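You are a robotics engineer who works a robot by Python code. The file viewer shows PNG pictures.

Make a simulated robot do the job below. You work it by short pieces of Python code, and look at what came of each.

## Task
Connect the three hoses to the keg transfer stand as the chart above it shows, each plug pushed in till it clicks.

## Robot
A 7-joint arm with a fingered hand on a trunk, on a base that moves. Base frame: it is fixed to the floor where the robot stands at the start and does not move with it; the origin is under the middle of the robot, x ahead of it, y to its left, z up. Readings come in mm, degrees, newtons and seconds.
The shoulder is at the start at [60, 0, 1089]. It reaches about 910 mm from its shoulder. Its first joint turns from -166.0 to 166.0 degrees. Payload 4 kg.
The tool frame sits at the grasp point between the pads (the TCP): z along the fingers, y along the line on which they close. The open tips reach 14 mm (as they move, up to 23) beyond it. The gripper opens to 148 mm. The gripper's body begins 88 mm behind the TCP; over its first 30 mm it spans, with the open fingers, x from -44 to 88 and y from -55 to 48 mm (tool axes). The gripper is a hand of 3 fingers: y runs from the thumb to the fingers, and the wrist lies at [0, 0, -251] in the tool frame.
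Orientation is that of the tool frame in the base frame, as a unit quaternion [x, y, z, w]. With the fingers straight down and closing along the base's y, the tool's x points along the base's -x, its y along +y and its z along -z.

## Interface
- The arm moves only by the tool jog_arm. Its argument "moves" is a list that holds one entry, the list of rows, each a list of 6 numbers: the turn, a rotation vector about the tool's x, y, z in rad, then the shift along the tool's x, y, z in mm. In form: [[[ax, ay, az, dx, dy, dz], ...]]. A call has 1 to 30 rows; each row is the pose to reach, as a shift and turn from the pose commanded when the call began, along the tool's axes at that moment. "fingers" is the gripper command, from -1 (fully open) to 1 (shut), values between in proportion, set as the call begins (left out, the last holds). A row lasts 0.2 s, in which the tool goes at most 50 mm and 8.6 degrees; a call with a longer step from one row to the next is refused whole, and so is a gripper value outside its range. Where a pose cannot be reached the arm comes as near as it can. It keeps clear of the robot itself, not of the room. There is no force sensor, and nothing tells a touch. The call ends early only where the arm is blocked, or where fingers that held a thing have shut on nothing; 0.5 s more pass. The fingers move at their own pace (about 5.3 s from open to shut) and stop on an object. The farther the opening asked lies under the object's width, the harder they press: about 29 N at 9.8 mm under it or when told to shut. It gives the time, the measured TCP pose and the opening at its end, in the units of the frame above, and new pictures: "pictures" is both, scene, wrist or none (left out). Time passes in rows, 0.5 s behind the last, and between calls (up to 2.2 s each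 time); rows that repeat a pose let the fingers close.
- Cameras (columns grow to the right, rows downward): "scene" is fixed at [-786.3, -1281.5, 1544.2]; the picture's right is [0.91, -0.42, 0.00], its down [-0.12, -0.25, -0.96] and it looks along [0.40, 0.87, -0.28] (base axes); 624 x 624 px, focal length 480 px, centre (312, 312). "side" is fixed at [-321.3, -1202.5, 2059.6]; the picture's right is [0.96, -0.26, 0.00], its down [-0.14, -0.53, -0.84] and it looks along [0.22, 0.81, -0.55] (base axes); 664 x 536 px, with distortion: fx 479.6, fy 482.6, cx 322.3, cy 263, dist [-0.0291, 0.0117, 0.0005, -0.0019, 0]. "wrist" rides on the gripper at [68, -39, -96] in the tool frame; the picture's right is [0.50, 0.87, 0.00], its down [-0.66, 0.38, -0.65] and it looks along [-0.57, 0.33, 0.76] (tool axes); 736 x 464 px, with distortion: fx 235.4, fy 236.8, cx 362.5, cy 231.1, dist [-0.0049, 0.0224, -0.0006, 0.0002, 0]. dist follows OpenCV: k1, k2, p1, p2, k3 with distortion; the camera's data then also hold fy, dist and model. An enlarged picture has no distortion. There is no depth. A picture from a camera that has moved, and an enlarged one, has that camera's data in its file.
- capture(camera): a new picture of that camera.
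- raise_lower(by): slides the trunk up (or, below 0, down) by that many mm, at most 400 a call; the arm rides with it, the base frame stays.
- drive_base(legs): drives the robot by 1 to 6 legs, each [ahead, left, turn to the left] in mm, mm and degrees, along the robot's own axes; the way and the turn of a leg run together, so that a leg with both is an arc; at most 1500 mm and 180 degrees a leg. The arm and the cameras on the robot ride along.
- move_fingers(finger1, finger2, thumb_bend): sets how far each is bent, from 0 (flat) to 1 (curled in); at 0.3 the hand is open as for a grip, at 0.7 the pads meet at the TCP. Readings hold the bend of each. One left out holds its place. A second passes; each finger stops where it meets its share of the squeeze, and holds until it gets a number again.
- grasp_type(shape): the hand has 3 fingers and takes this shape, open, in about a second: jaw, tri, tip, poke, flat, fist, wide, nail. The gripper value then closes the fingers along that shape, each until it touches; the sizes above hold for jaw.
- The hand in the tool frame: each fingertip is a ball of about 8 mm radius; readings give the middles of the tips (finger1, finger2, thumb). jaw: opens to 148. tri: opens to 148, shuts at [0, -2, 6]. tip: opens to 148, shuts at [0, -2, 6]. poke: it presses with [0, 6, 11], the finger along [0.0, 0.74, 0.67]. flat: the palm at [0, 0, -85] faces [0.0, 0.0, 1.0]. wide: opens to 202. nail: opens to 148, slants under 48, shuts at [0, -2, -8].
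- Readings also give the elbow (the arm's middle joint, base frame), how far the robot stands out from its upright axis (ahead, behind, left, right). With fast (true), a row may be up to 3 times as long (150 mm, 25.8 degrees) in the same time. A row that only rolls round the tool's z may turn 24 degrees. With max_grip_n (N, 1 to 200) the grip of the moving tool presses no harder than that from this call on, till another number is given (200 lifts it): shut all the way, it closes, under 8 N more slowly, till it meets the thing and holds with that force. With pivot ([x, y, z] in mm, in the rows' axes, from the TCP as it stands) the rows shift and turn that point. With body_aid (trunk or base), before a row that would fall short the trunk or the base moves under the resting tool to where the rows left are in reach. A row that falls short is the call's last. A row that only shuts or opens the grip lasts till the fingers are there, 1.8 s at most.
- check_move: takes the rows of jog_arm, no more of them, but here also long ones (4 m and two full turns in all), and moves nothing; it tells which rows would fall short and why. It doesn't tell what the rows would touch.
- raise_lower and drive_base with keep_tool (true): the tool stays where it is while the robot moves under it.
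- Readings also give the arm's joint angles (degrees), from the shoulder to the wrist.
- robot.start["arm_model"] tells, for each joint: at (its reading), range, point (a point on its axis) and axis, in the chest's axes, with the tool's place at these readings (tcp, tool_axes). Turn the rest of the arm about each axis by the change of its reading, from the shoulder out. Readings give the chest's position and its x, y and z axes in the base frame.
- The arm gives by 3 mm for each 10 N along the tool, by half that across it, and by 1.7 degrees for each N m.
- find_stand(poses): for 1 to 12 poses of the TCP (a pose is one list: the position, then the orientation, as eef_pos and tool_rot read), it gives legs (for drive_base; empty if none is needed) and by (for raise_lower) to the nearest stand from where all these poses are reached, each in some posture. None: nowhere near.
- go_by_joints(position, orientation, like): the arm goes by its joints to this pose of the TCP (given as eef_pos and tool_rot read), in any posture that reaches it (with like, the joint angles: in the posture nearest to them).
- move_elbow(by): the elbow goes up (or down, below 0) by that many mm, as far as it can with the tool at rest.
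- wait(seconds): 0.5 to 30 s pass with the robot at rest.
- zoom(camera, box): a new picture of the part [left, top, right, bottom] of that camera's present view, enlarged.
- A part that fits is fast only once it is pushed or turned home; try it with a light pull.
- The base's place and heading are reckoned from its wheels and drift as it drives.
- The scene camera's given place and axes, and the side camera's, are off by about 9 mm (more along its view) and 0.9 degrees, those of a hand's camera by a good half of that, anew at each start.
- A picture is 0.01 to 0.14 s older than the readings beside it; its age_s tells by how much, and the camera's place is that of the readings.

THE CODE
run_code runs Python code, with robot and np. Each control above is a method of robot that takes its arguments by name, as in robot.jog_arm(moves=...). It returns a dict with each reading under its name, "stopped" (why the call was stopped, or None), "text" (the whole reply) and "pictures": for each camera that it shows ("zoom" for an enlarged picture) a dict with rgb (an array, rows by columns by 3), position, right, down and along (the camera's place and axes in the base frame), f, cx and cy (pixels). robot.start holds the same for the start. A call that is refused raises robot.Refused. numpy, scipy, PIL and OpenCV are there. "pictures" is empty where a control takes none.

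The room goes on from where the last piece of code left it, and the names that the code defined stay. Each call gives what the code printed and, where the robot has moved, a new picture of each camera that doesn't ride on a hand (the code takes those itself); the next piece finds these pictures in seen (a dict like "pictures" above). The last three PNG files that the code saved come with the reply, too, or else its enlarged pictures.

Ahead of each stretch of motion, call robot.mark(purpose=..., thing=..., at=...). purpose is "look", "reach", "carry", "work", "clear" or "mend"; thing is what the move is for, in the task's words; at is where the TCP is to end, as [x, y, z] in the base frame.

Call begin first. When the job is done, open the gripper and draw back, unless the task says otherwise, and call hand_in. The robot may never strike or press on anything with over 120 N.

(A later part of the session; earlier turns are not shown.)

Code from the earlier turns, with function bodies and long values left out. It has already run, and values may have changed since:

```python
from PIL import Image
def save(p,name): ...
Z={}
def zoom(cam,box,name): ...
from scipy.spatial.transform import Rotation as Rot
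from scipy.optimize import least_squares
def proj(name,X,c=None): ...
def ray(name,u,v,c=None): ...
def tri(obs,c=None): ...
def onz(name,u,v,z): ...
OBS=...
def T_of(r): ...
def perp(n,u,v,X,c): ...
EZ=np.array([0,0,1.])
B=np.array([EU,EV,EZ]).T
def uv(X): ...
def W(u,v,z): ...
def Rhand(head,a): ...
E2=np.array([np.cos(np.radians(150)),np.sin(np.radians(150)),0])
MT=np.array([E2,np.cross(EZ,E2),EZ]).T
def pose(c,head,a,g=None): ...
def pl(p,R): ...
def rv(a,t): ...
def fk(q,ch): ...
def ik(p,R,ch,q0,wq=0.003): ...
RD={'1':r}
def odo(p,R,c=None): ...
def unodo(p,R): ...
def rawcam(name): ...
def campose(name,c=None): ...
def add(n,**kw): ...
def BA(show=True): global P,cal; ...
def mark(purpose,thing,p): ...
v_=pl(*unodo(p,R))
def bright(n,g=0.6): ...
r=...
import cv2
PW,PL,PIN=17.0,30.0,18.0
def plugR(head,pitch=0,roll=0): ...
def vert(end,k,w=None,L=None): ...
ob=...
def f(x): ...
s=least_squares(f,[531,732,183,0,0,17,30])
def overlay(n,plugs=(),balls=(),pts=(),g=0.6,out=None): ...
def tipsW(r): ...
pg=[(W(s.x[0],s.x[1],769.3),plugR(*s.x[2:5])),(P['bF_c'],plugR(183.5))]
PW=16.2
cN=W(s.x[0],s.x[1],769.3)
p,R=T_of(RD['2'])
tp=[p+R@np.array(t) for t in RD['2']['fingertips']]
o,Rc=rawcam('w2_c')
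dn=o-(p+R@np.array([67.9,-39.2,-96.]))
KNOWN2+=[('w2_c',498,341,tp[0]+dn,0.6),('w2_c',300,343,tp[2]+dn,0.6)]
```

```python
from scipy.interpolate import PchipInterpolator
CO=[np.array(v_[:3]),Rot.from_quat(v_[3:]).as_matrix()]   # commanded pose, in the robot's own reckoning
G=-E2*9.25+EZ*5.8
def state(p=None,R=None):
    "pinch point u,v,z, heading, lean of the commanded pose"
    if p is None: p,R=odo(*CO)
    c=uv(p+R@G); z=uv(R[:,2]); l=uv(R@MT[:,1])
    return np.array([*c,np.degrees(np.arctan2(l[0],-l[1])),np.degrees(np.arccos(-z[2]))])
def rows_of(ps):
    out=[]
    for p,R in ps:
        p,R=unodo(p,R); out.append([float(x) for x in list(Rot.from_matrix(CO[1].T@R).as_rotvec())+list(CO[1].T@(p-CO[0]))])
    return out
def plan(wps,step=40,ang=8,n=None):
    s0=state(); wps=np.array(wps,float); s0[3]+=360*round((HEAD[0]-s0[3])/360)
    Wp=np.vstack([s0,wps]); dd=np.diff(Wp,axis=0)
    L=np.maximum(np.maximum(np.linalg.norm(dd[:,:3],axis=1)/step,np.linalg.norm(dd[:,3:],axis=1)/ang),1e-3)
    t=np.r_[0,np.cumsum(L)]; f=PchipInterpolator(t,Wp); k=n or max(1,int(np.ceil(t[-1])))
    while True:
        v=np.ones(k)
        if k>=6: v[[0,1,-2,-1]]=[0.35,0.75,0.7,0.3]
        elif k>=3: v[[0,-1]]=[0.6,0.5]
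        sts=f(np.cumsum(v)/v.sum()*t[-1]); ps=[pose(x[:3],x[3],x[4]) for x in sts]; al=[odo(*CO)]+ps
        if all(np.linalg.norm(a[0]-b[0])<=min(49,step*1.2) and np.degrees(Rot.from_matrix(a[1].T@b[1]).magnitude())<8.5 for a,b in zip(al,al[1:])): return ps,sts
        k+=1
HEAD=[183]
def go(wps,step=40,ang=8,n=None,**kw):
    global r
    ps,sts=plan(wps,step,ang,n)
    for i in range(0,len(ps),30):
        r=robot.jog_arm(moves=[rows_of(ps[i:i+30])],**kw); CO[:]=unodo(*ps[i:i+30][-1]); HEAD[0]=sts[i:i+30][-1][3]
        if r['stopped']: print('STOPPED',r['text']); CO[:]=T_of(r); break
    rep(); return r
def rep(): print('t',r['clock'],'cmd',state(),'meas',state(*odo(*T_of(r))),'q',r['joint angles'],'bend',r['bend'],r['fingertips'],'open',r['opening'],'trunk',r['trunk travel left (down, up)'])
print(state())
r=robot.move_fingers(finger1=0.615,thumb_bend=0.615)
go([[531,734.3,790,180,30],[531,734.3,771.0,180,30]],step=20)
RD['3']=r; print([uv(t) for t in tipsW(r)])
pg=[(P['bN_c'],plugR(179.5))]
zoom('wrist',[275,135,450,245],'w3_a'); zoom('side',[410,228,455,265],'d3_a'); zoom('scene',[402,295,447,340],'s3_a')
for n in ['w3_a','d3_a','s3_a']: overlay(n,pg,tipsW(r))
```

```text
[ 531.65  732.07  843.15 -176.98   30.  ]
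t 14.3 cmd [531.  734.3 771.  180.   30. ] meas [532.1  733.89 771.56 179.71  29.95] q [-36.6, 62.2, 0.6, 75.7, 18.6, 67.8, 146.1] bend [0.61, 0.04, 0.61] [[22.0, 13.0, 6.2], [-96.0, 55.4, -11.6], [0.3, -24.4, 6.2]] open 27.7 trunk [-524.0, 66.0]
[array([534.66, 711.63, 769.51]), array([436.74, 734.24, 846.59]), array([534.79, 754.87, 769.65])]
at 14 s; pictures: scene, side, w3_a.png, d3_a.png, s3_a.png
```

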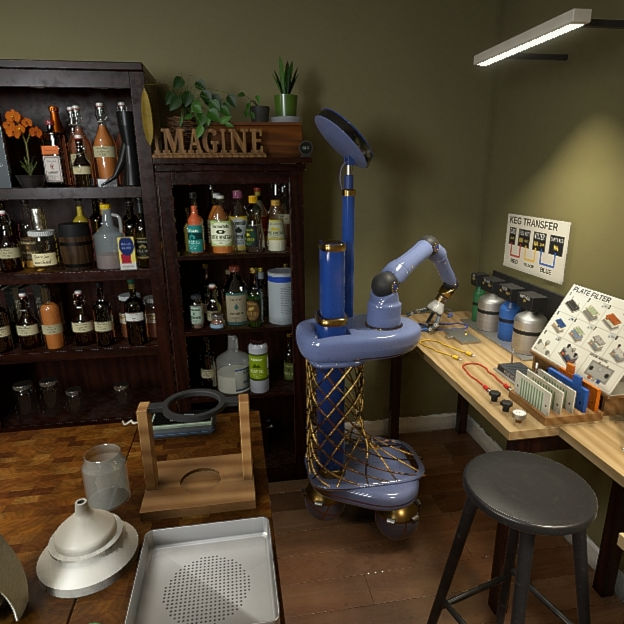

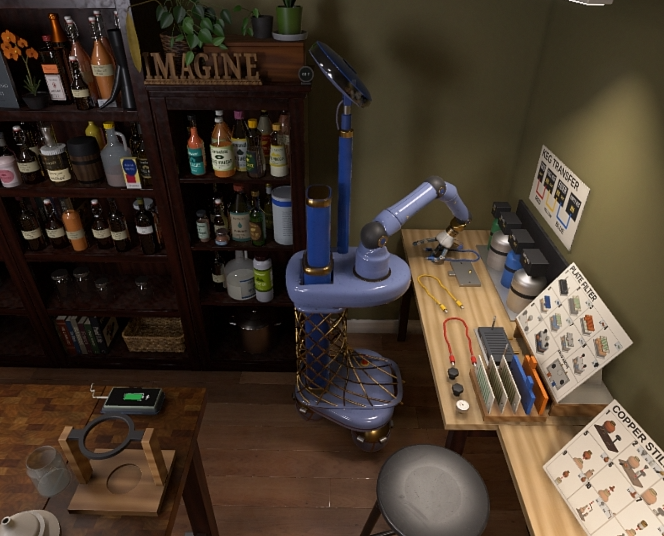

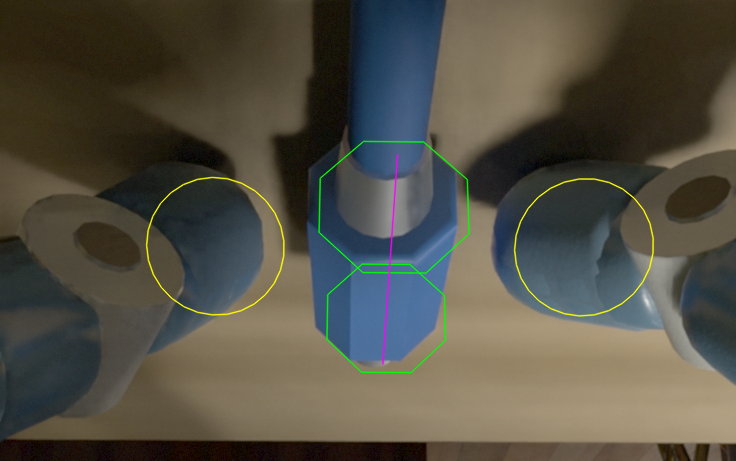

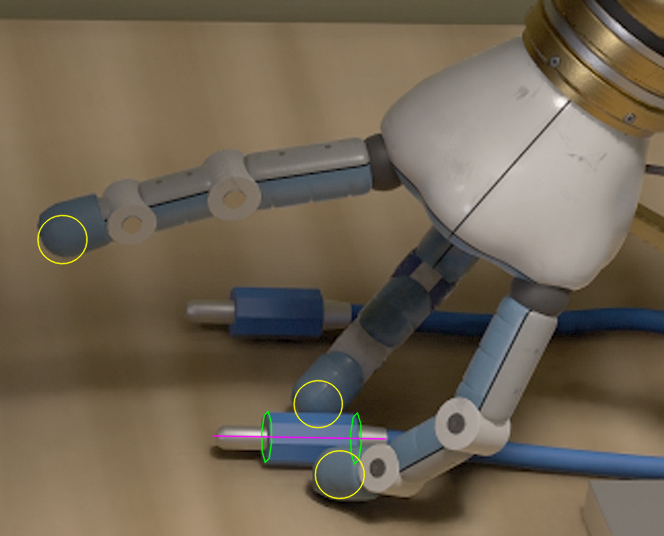

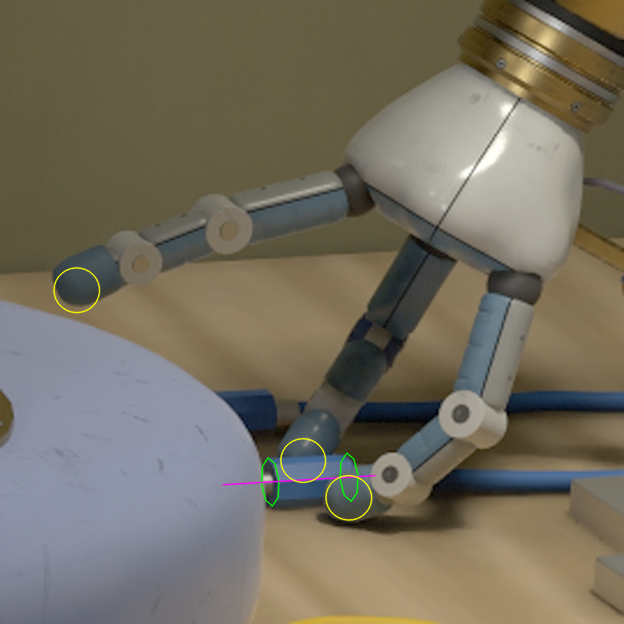

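```python
CT=np.array([67.9,-39.2,-96.]); CR=Rot.from_euler('ZXZ',[-120,40.84,180],degrees=True).as_matrix()
def wz(box,name):
    "hand-camera enlargement, placed by the commanded pose (free of reading noise)"
    p=zoom('wrist',box,name); p['read']=rawcam(name); p['tool']=(CO[0].copy(),CO[1].copy())
    p['position']=CO[0]+CO[1]@CT; p['R']=CO[1]@CR; return p
def tipsC(r):
    p,R=odo(*CO); return [p+R@np.array(t) for t in r['fingertips']]
wz([275,135,450,245],'w3_b'); print(uv(Z['w3_b']['read'][0]-Z['w3_b']['position'])); overlay('w3_b',pg,tipsC(r))
r=robot.move_fingers(finger1=0.7,thumb_bend=0.7); rep()
wz([275,135,450,245],'w4_a'); zoom('side',[410,228,455,265],'d4_a')
for n in ['w4_a','d4_a']: overlay(n,pg,tipsC(r))
```

```text
[1.04 1.09 0.32]
t 15.6 cmd [531.  734.3 771.  180.   30. ] meas [531.87 734.14 772.48 179.69  29.72] q [-36.6, 62.0, 0.6, 76.0, 18.6, 67.5, 146.1] bend [0.63, 0.04, 0.69] [[15.8, 9.5, 7.8], [-96.0, 55.4, -11.6], [-0.1, -15.5, 9.1]] open 14.8 trunk [-524.0, 66.0]
at 16 s; pictures: scene, side, w3_b.png, w4_a.png, d4_a.png
```

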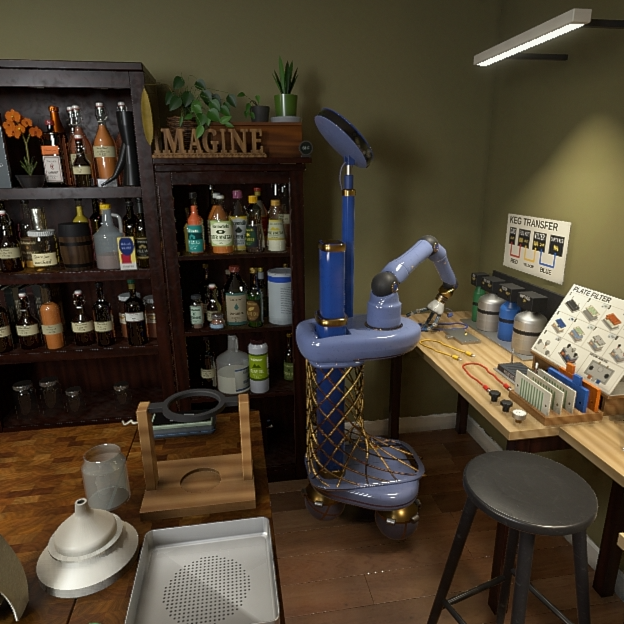

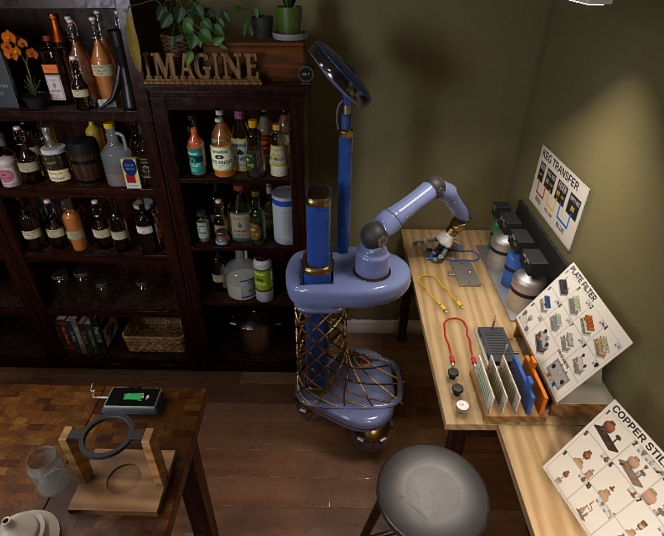

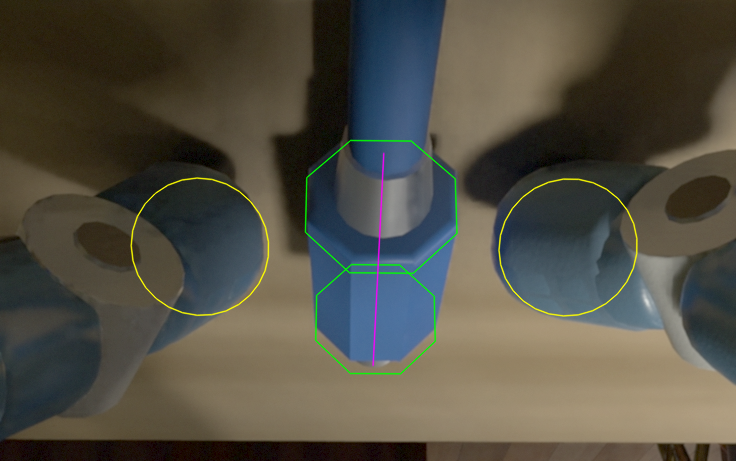

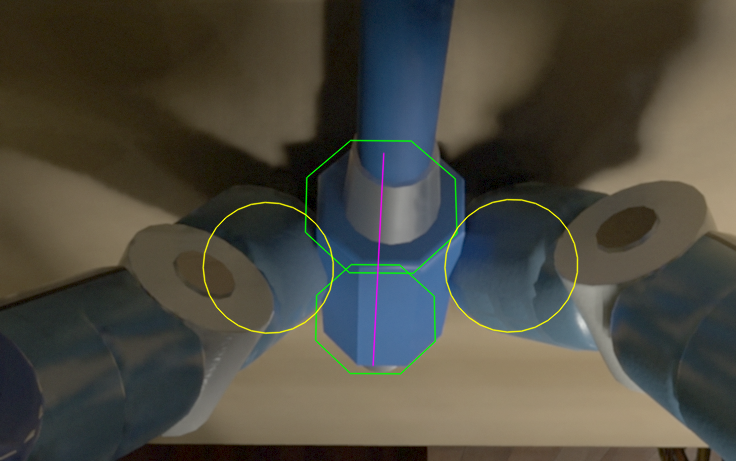

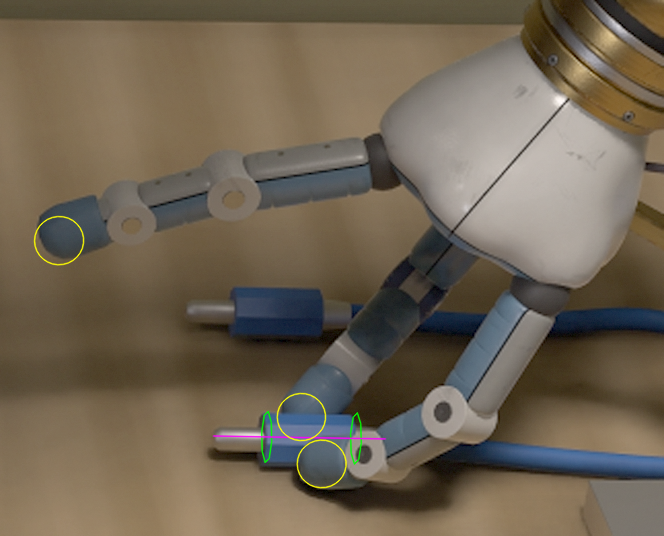

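```python
for n in ['w2_a','w2_b','w2_c']:
    Rq=Rot.from_quat(v_[3:]).as_matrix(); Z[n]['position']=np.array(v_[:3])+Rq@CT; Z[n]['R']=Rq@CR
def zat(cam,X,half,name):
    base={'scene':'s_full','side':'d_full'}[cam]; c=proj(base,X); k=1 if cam=='scene' else 536/664
    return zoom(cam,[int(round(c[0]-half)),int(round(c[1]-half*k)),int(round(c[0]+half)),int(round(c[1]+half*k))],name)
Z['s_full']=dict(seen['scene']); Z['d_full']=dict(seen['side'])
mark('carry','blue hose plug to FILTER OUT',pose((760,494,985),360,30)[0])
go([[533,733,810,181,30],[545,715,880,205,30]])
s_=state(); c=W(*s_[:3]); pg=[(c+plugR(s_[3])@[2,0,-2.5],plugR(s_[3]))]
wz([275,135,450,245],'w5_a'); zat('side',c,45,'d5_a'); zat('scene',c,45,'s5_a')
for n in ['w5_a','d5_a','s5_a']: overlay(n,pg)
```

```text
t 17.2 cmd [ 545.  715.  880. -155.   30.] meas [ 545.72  714.98  880.35 -154.81   30.01] q [-38.8, 53.7, 0.9, 70.8, 6.6, 84.8, 132.0] bend [0.63, 0.04, 0.7] [[15.8, 10.4, 8.9], [-96.0, 55.4, -11.6], [-0.3, -14.1, 11.0]] open 14.5 trunk [-524.0, 66.0]
at 17 s; pictures: scene, side, w5_a.png, d5_a.png, s5_a.png
```

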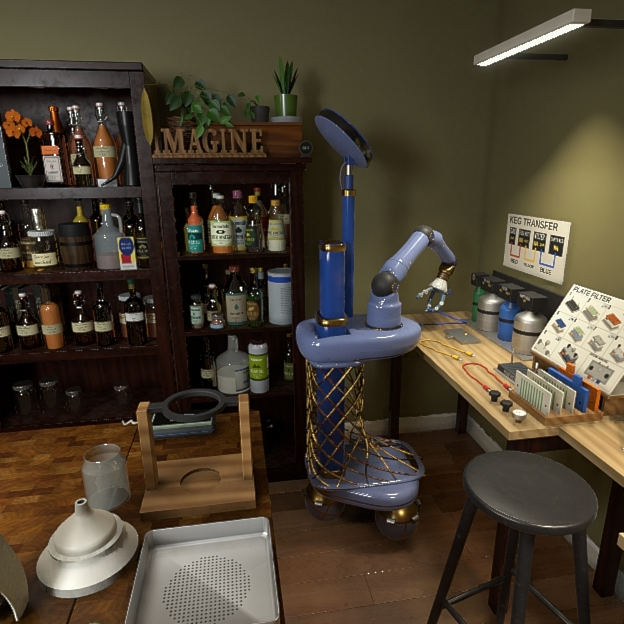

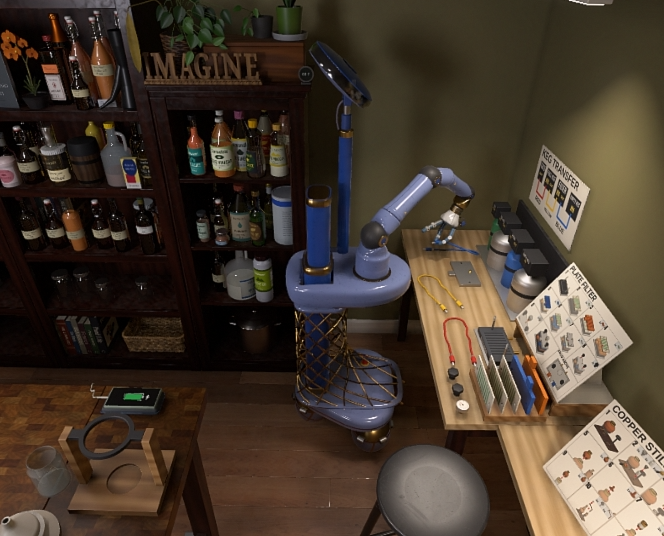

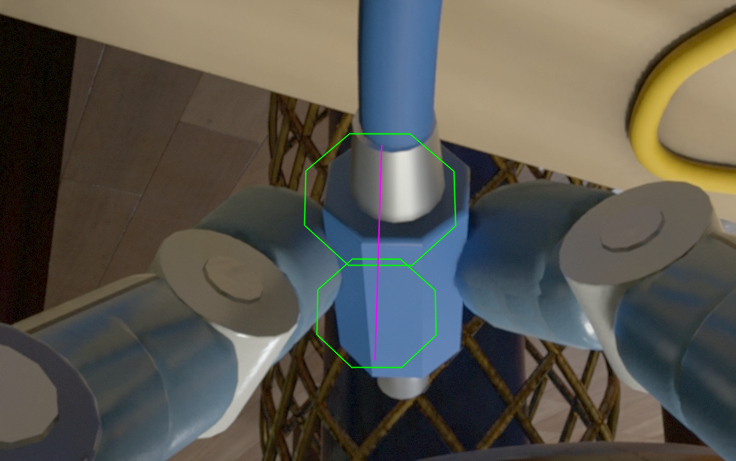

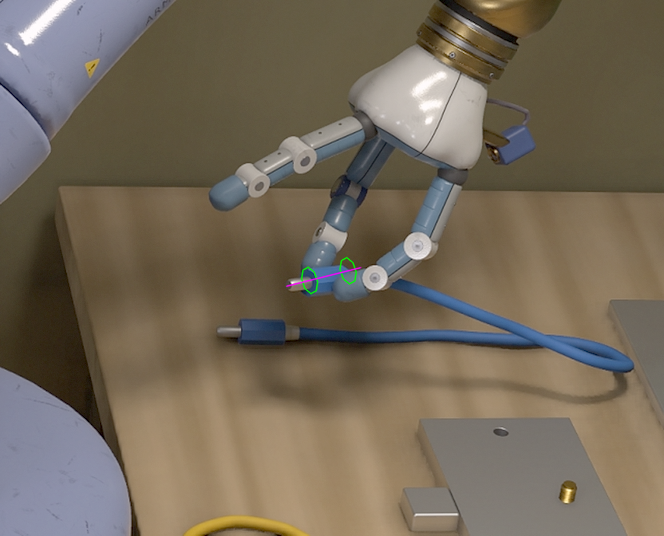

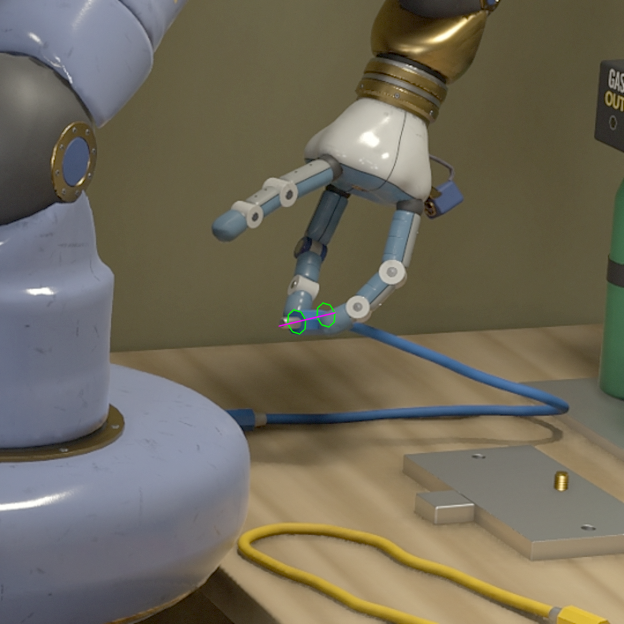

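```python
PL=29.5
def fitplug(n,ob,x0,extra=(),zs=None,prior=(3,3,3)):
    "ob: (end,corner,u,v); extra: (picture, s along the axis, u, v, sigma px)"
    x0=np.array(x0,float)
    def f(x):
        R=plugR(*x[3:]); c=W(*x[:3])
        return np.concatenate([(proj(n,c+R@vert(e,k))-[u,v])/2 for e,k,u,v in ob]+[(proj(m,c+R@[s,0,0])-[u,v])/sg for m,s,u,v,sg in extra]+[(x[:3]-x0[:3])/prior]+[(x[3:]-x0[3:])/([30,30,30] if zs is None else zs)])
    s=least_squares(f,x0,loss='soft_l1'); x=s.x; c=W(*x[:3]); R=plugR(*x[3:])
    print('plug',x,'tip',uv(c+R@[PL/2+PIN,0,0]),'rms',np.sqrt(np.mean(s.fun**2)).round(2)); return c,R
ob=[(-1,2,361,236),(-1,1,421,240),(-1,3,325,205),(-1,0,467,213),(-1,4,328,170),(-1,-1,470,168),(1,2,372,376),(1,1,422,377),(1,3,338,342),(1,0,461,347)]
pg=[fitplug('w5_a',ob,[543,714,877,205,0,0],extra=[('d5_a',PL/2+PIN,285,283,1)])]
overlay('w5_a',pg,tipsC(r))
wz([335,150,405,240],'w5_b'); bright('w5_b'); zat('side',c,15,'d5_b'); overlay('d5_b',pg)
```

```text
plug [540.28 709.73 875.43 207.77   9.88   4.44] tip [511.73 694.7  881.05] rms 1.38
at 17 s; pictures: w5_a.png, w5_b.png, d5_b.png
```

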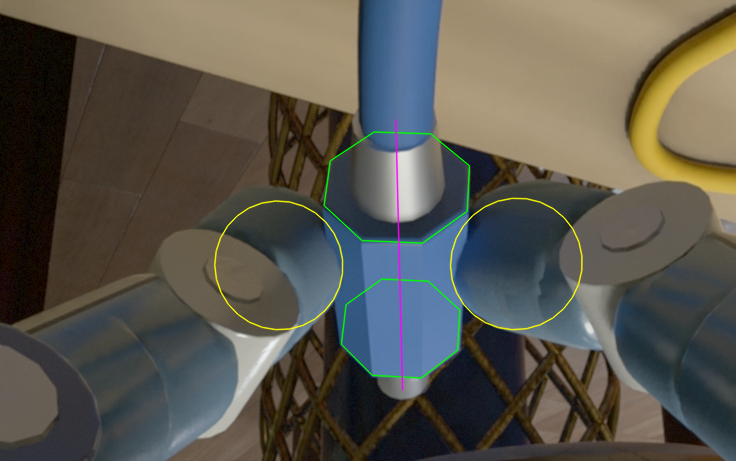

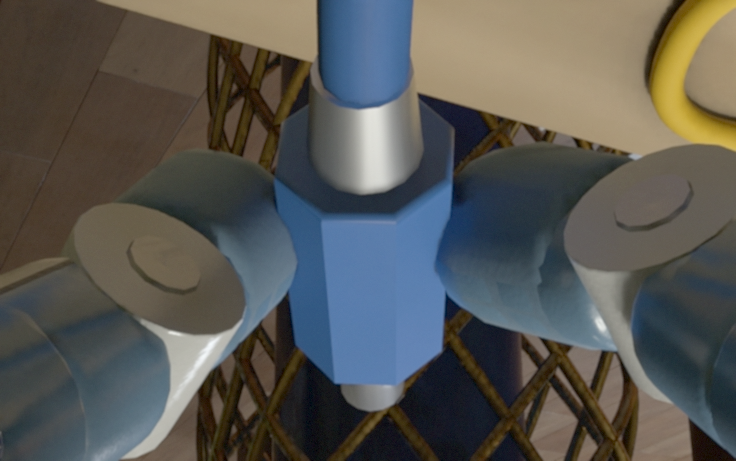

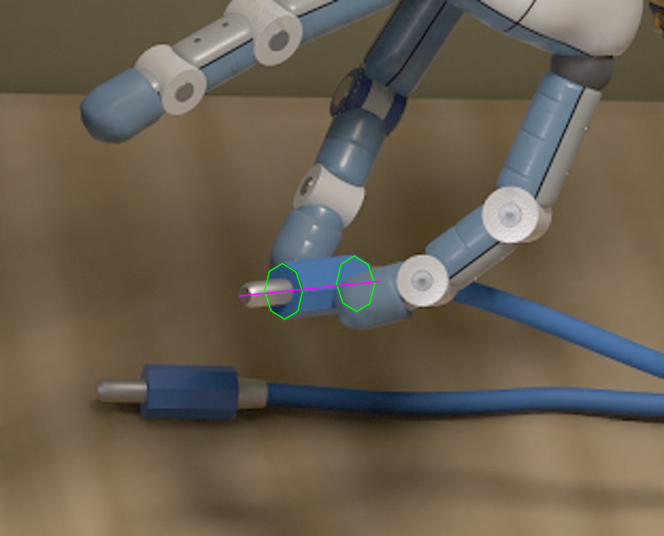

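```python
go([[575,670,960,240,27],[610,600,1010,290,24]])
s_=state(); c=W(*s_[:3])
wz([335,150,405,240],'w6_a'); bright('w6_a'); zoom('side',[400,195,530,300],'d6_a'); bright('d6_a'); zoom('scene',[400,250,520,370],'s6_a'); bright('s6_a')
```

```text
t 20.2 cmd [ 610.  600. 1010.  -70.   24.] meas [ 609.04  600.82 1010.33  -69.79   24.07] q [-32.7, 25.2, 7.4, 95.2, -27.4, 70.8, 61.1] bend [0.63, 0.04, 0.7] [[15.8, 10.4, 8.9], [-96.0, 55.4, -11.6], [-0.3, -14.1, 11.0]] open 14.5 trunk [-524.0, 66.0]
at 20 s; pictures: scene, side, w6_a.png, d6_a.png, s6_a.png
```

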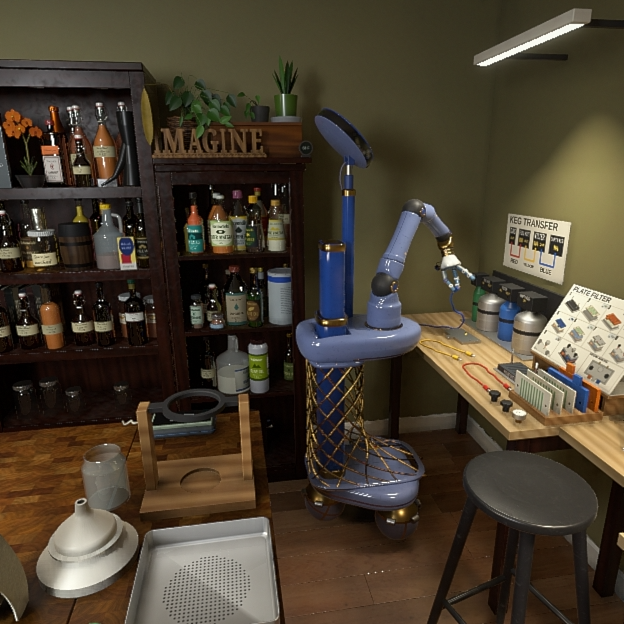

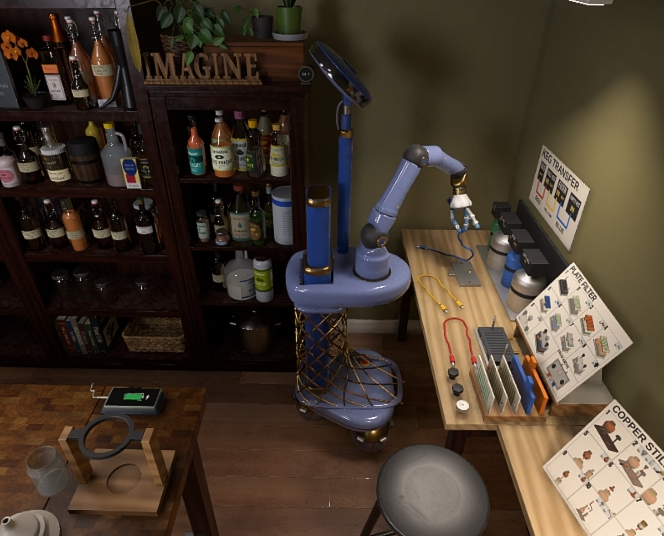

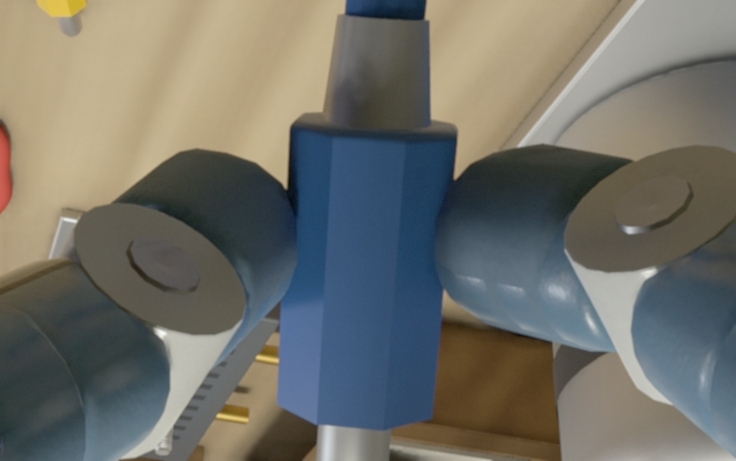

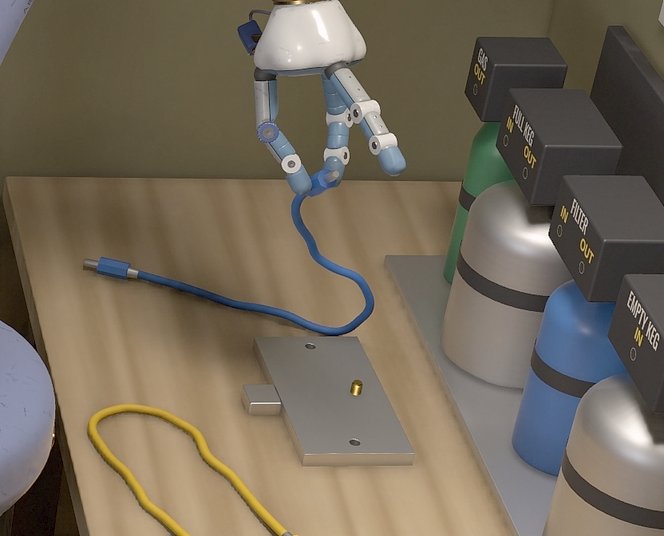

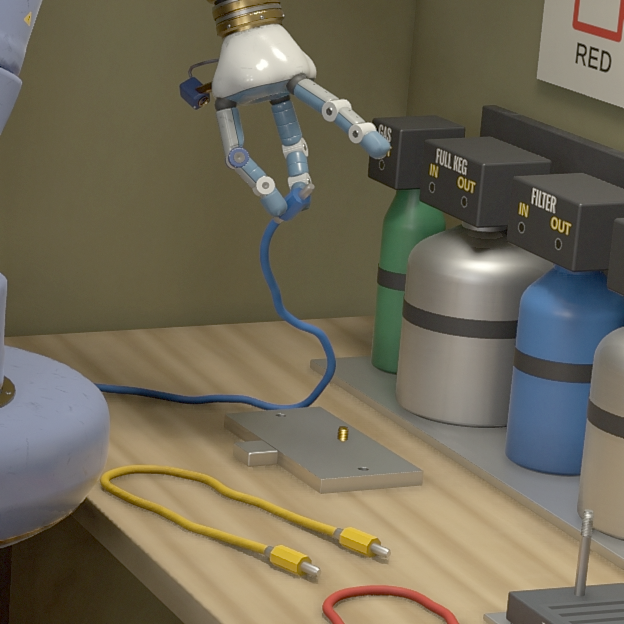

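```python
mark('mend','blue hose plug',pose((540,700,775),215,33)[0])
go([[565,660,910,245,29],[541,698,815,217,33],[540,700,775.5,215,33]])
s_=state(); c=W(*s_[:3])
wz([335,150,405,240],'w7_a'); bright('w7_a'); zat('side',c+W(50,0,0),40,'d7_a'); bright('d7_a')
```

```text
t 23.5 cmd [ 540.   700.   775.5 -145.    33. ] meas [ 539.89  699.43  775.8  -144.82   32.93] q [-39.6, 66.0, 1.6, 67.6, 1.6, 79.2, 124.5] bend [0.64, 0.04, 0.7] [[13.9, 9.6, 8.6], [-96.0, 55.4, -11.6], [0.1, -11.7, 10.2]] open 11.1 trunk [-524.0, 66.0]
at 24 s; pictures: scene, side, w7_a.png, d7_a.png
```

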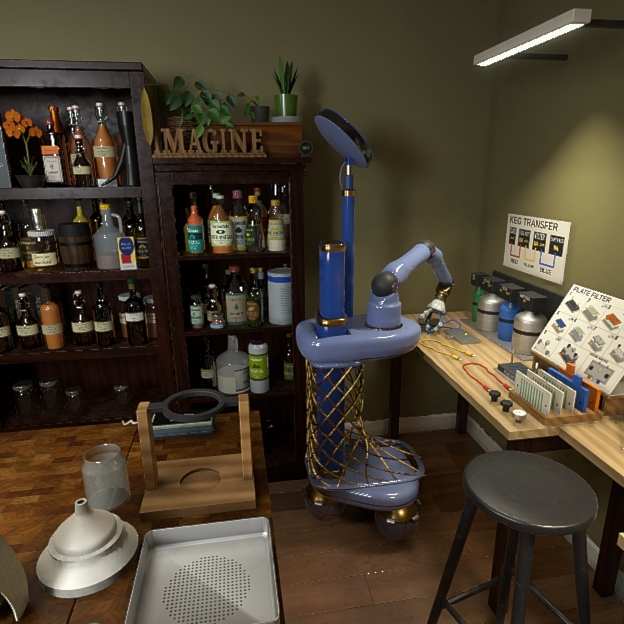

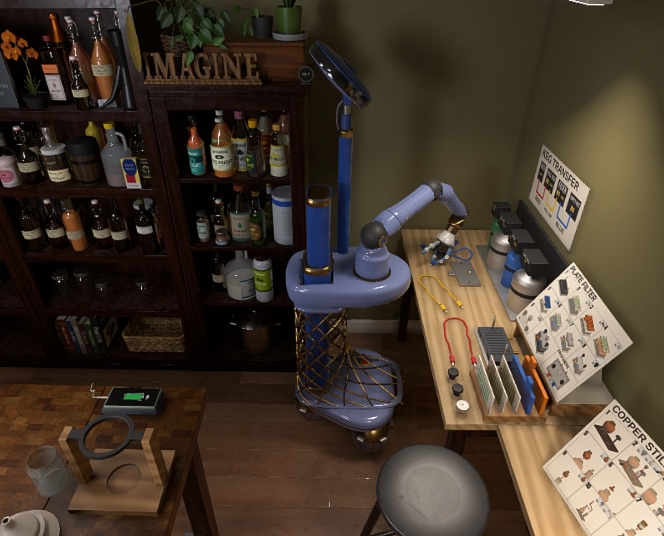

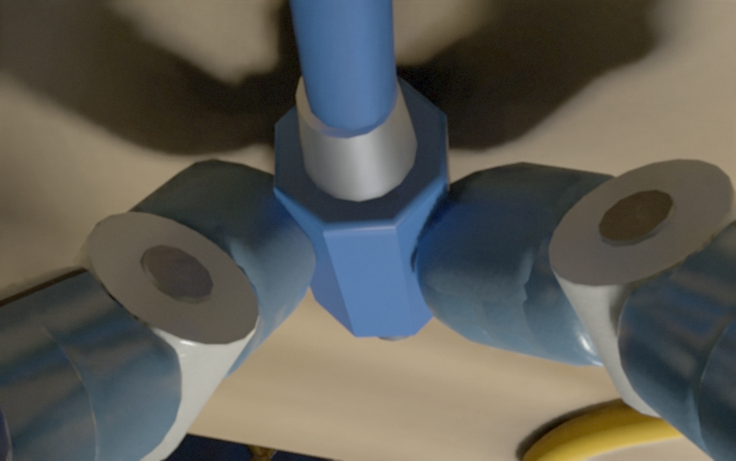

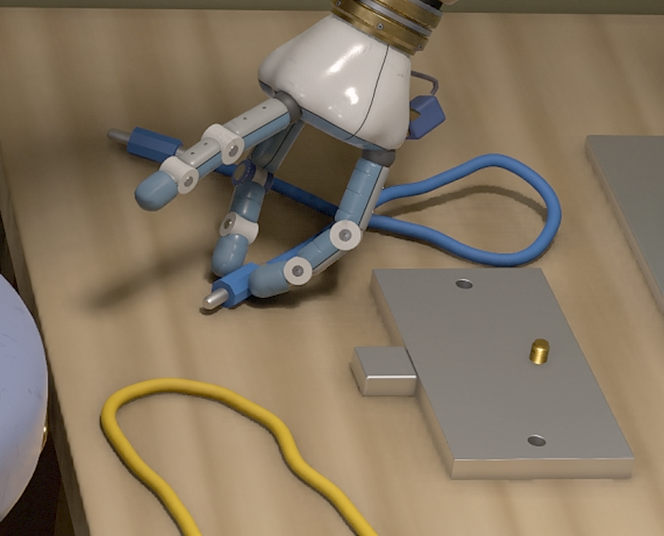

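```python
r=robot.move_fingers(finger1=0.615,thumb_bend=0.615,finger2=0.6); rep()
r=robot.wait(seconds=1.2); rep()
wz([335,140,405,230],'w8_a'); bright('w8_a'); zat('side',c,15,'d8_a'); overlay('d8_a',[],tipsC(r)); zat('scene',c,15,'s8_a'); overlay('s8_a',[],tipsC(r))
```

```text
t 24.9 cmd [ 540.   700.   775.5 -145.    33. ] meas [ 540.54  698.76  776.01 -145.03   32.82] q [-39.5, 66.0, 1.6, 67.8, 1.8, 79.0, 124.8] bend [0.61, 0.51, 0.61] [[21.4, 11.6, 6.1], [-35.8, 20.9, 12.1], [0.2, -24.7, 5.6]] open 27.8 trunk [-524.0, 66.0]
t 26.1 cmd [ 540.   700.   775.5 -145.    33. ] meas [ 540.44  698.74  776.01 -145.03   32.82] q [-39.5, 66.0, 1.6, 67.8, 1.8, 79.0, 124.8] bend [0.61, 0.6, 0.61] [[21.4, 11.6, 6.1], [-22.9, 13.3, 5.9], [0.2, -24.7, 5.6]] open 27.7 trunk [-524.0, 66.0]
at 26 s; pictures: scene, side, w8_a.png, d8_a.png, s8_a.png
```

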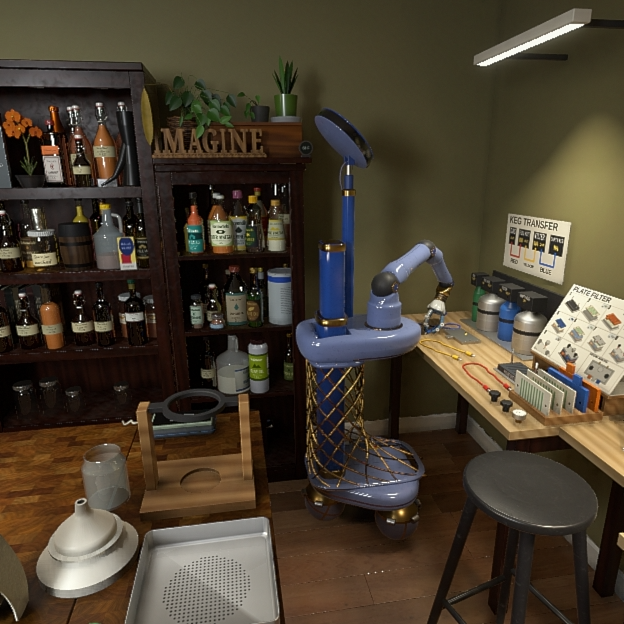

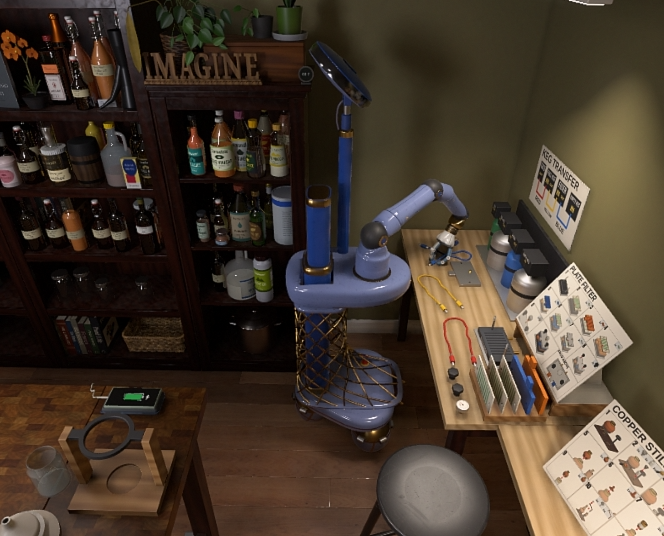

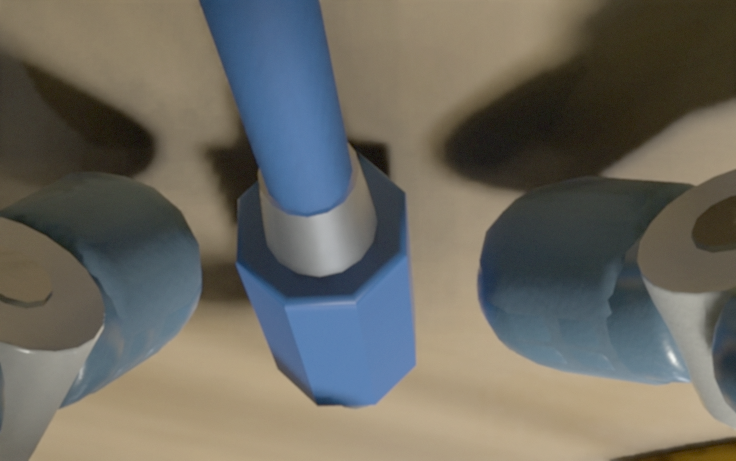

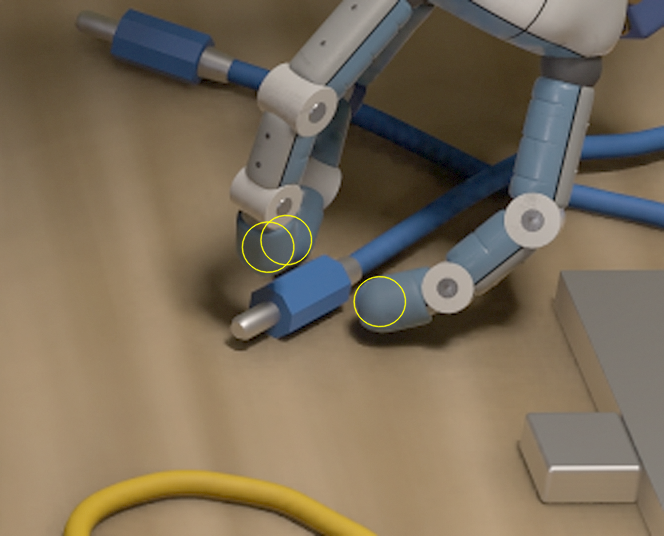

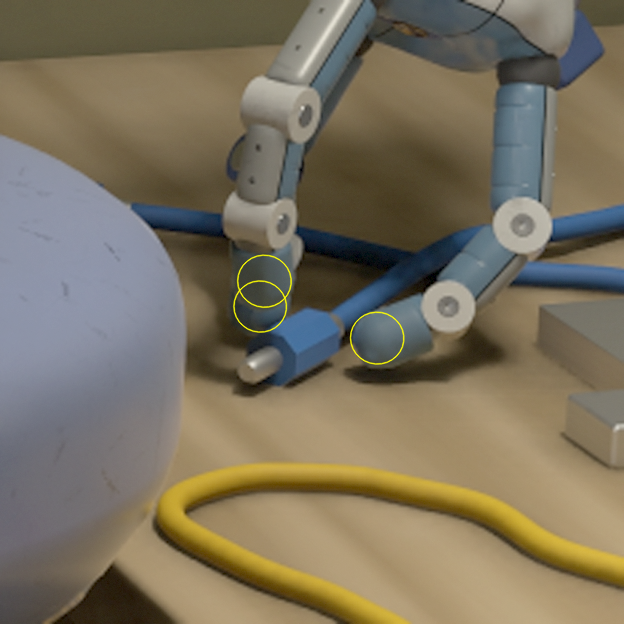

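```python
ob=[(-1,2,286,301),(-1,1,355,298),(-1,3,236,264),(-1,0,409,255),(-1,4,237,203),(-1,-1,405,194),(1,2,317,406),(1,1,376,404),(1,3,277,368),(1,0,416,363)]
pg=[fitplug('w8_a',ob,[537,698,769,220,0,0],extra=[('d8_a',PL/2+PIN,238,329,1.5),('s8_a',PL/2+PIN,246,371,1.5)])]
for n in ['w8_a','d8_a','s8_a']: overlay(n,pg,tipsC(r))
print([uv(t) for t in tipsC(r)])
```

```text
plug [532.39 695.36 769.52 220.7   -0.79  -0.39] tip [507.56 674.01 769.07] rms 1.12
[array([554.16, 684.59, 773.35]), array([515.45, 682.72, 794.88]), array([530.13, 719.08, 773.89])]
at 26 s; pictures: w8_a.png, d8_a.png, s8_a.png
```

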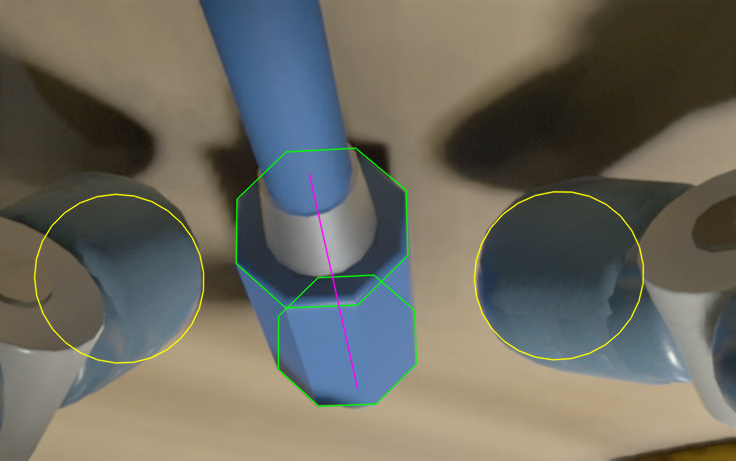

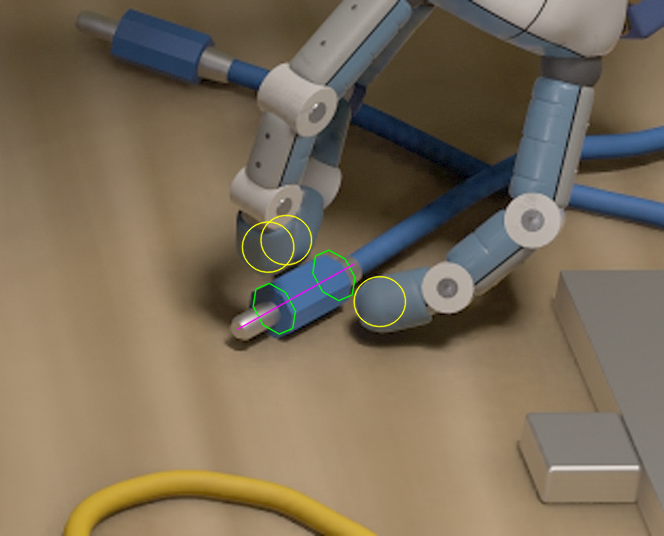

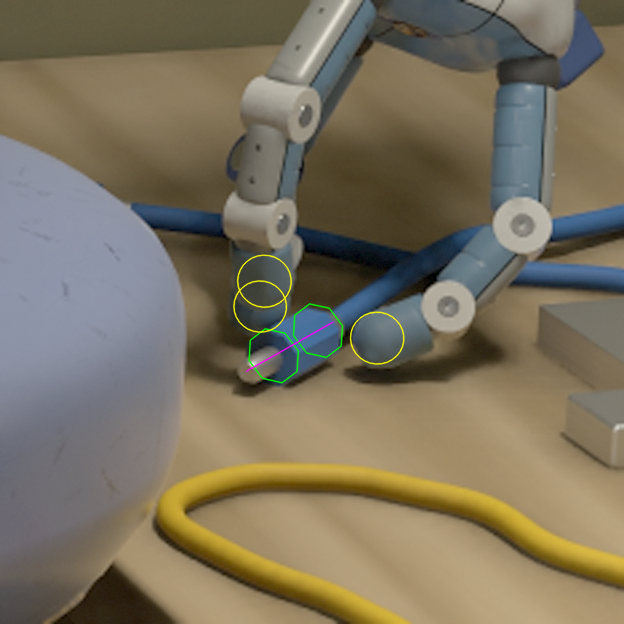

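```python
def grip_state(c,head,s=-5,z=769.6,a=38):
    h=np.radians(head); return [c[0]+s*np.cos(h),c[1]+s*np.sin(h),z,head,a]
g=grip_state((532.4,695.4),220.7); mark('mend','blue hose plug',pose(g[:3],g[3],g[4])[0])
go([g],n=3)
r=robot.move_fingers(finger1=0.7,thumb_bend=0.7,finger2=0.66); rep()
c=W(*g[:3])
wz([335,150,405,240],'w9_a'); overlay('w9_a',pg,tipsC(r)); zat('scene',c,15,'s9_a'); overlay('s9_a',pg,tipsC(r))
print([uv(t) for t in tipsC(r)])
```

```text
t 27.1 cmd [ 536.19  698.66  769.6  -139.3    38.  ] meas [ 536.03  698.2   771.14 -139.2    37.88] q [-41.1, 70.9, 1.6, 60.4, -0.7, 86.7, 121.7] bend [0.61, 0.6, 0.61] [[21.4, 11.6, 6.1], [-22.9, 13.3, 5.9], [0.3, -22.8, 4.2]] open 26.2 trunk [-524.0, 66.0]
t 28.2 cmd [ 536.19  698.66  769.6  -139.3    38.  ] meas [ 536.61  698.06  771.35 -139.34   37.82] q [-41.1, 71.0, 1.6, 60.2, -0.7, 86.8, 121.6] bend [0.65, 0.66, 0.68] [[11.2, 8.3, 9.7], [-14.1, 8.2, 5.9], [0.2, -16.6, 9.8]] open 12.7 trunk [-524.0, 66.0]
[array([540.5 , 685.5 , 768.81]), array([520.91, 685.45, 785.26]), array([524.55, 707.48, 766.93])]
at 28 s; pictures: scene, side, w9_a.png, s9_a.png
```

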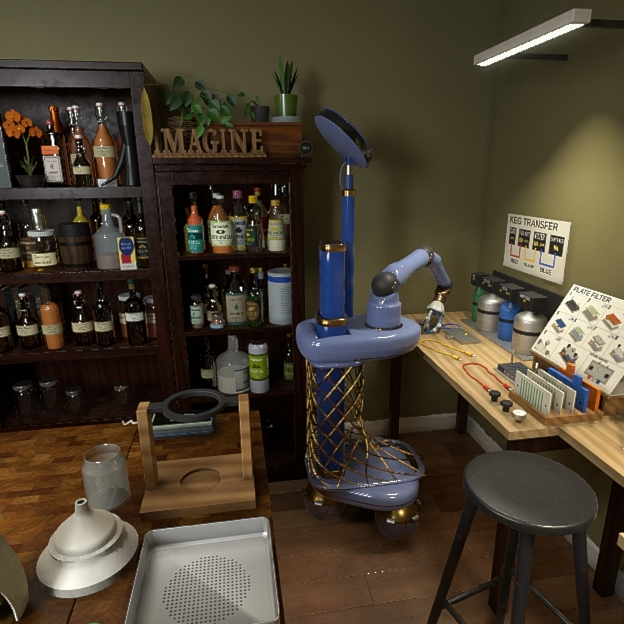

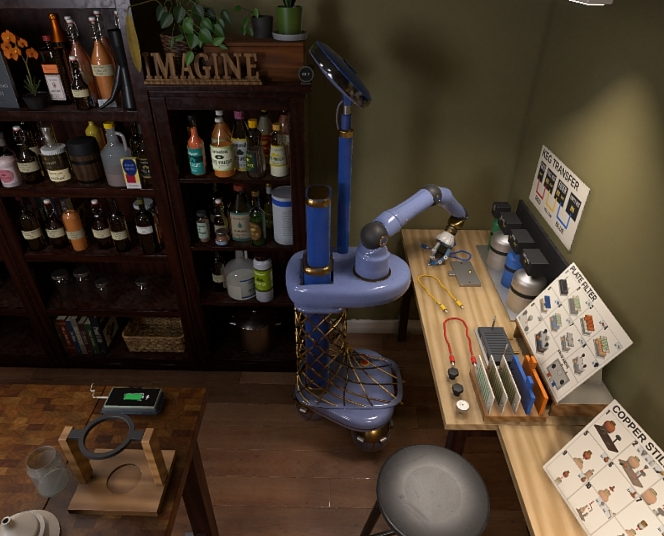

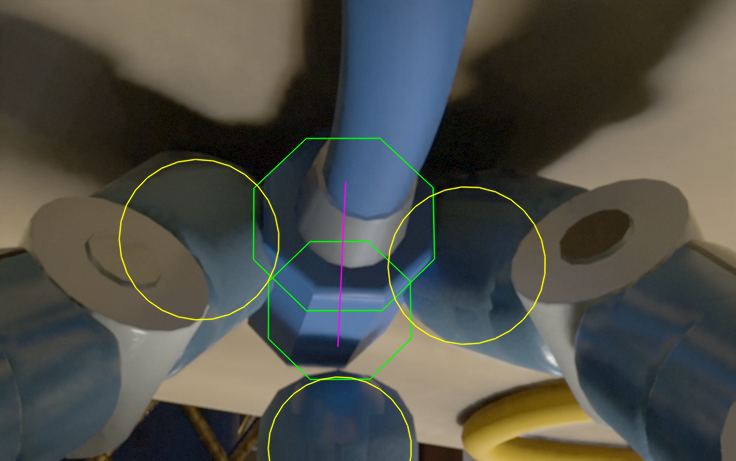

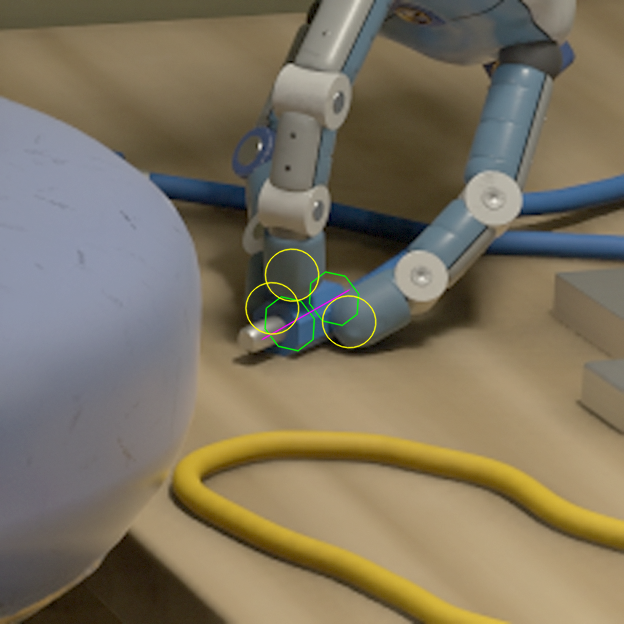

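```python
mark('carry','blue hose plug to FILTER OUT',pose((760,494,985),360,45)[0])
go([[538,697,805,222,38],[560,670,890,245,40]])
def look(tag,half=15,pg=()):
    c=W(*state()[:3])
    wz([335,150,405,240],'w%s_a'%tag); zat('side',c,half,'d%s_a'%tag); zat('scene',c,half,'s%s_a'%tag)
    for k in 'wds': overlay('%s%s_a'%(k,tag),pg)
look(10)
```

```text
t 29.9 cmd [ 560.  670.  890. -115.   40.] meas [ 560.36  669.57  889.6  -114.86   40.24] q [-43.1, 57.1, 2.9, 66.7, -15.0, 94.7, 104.4] bend [0.66, 0.66, 0.68] [[11.3, 7.6, 9.8], [-13.4, 7.3, 5.6], [0.1, -17.7, 10.2]] open 13.0 trunk [-524.0, 66.0]
at 30 s; pictures: scene, side, w10_a.png, d10_a.png, s10_a.png
```

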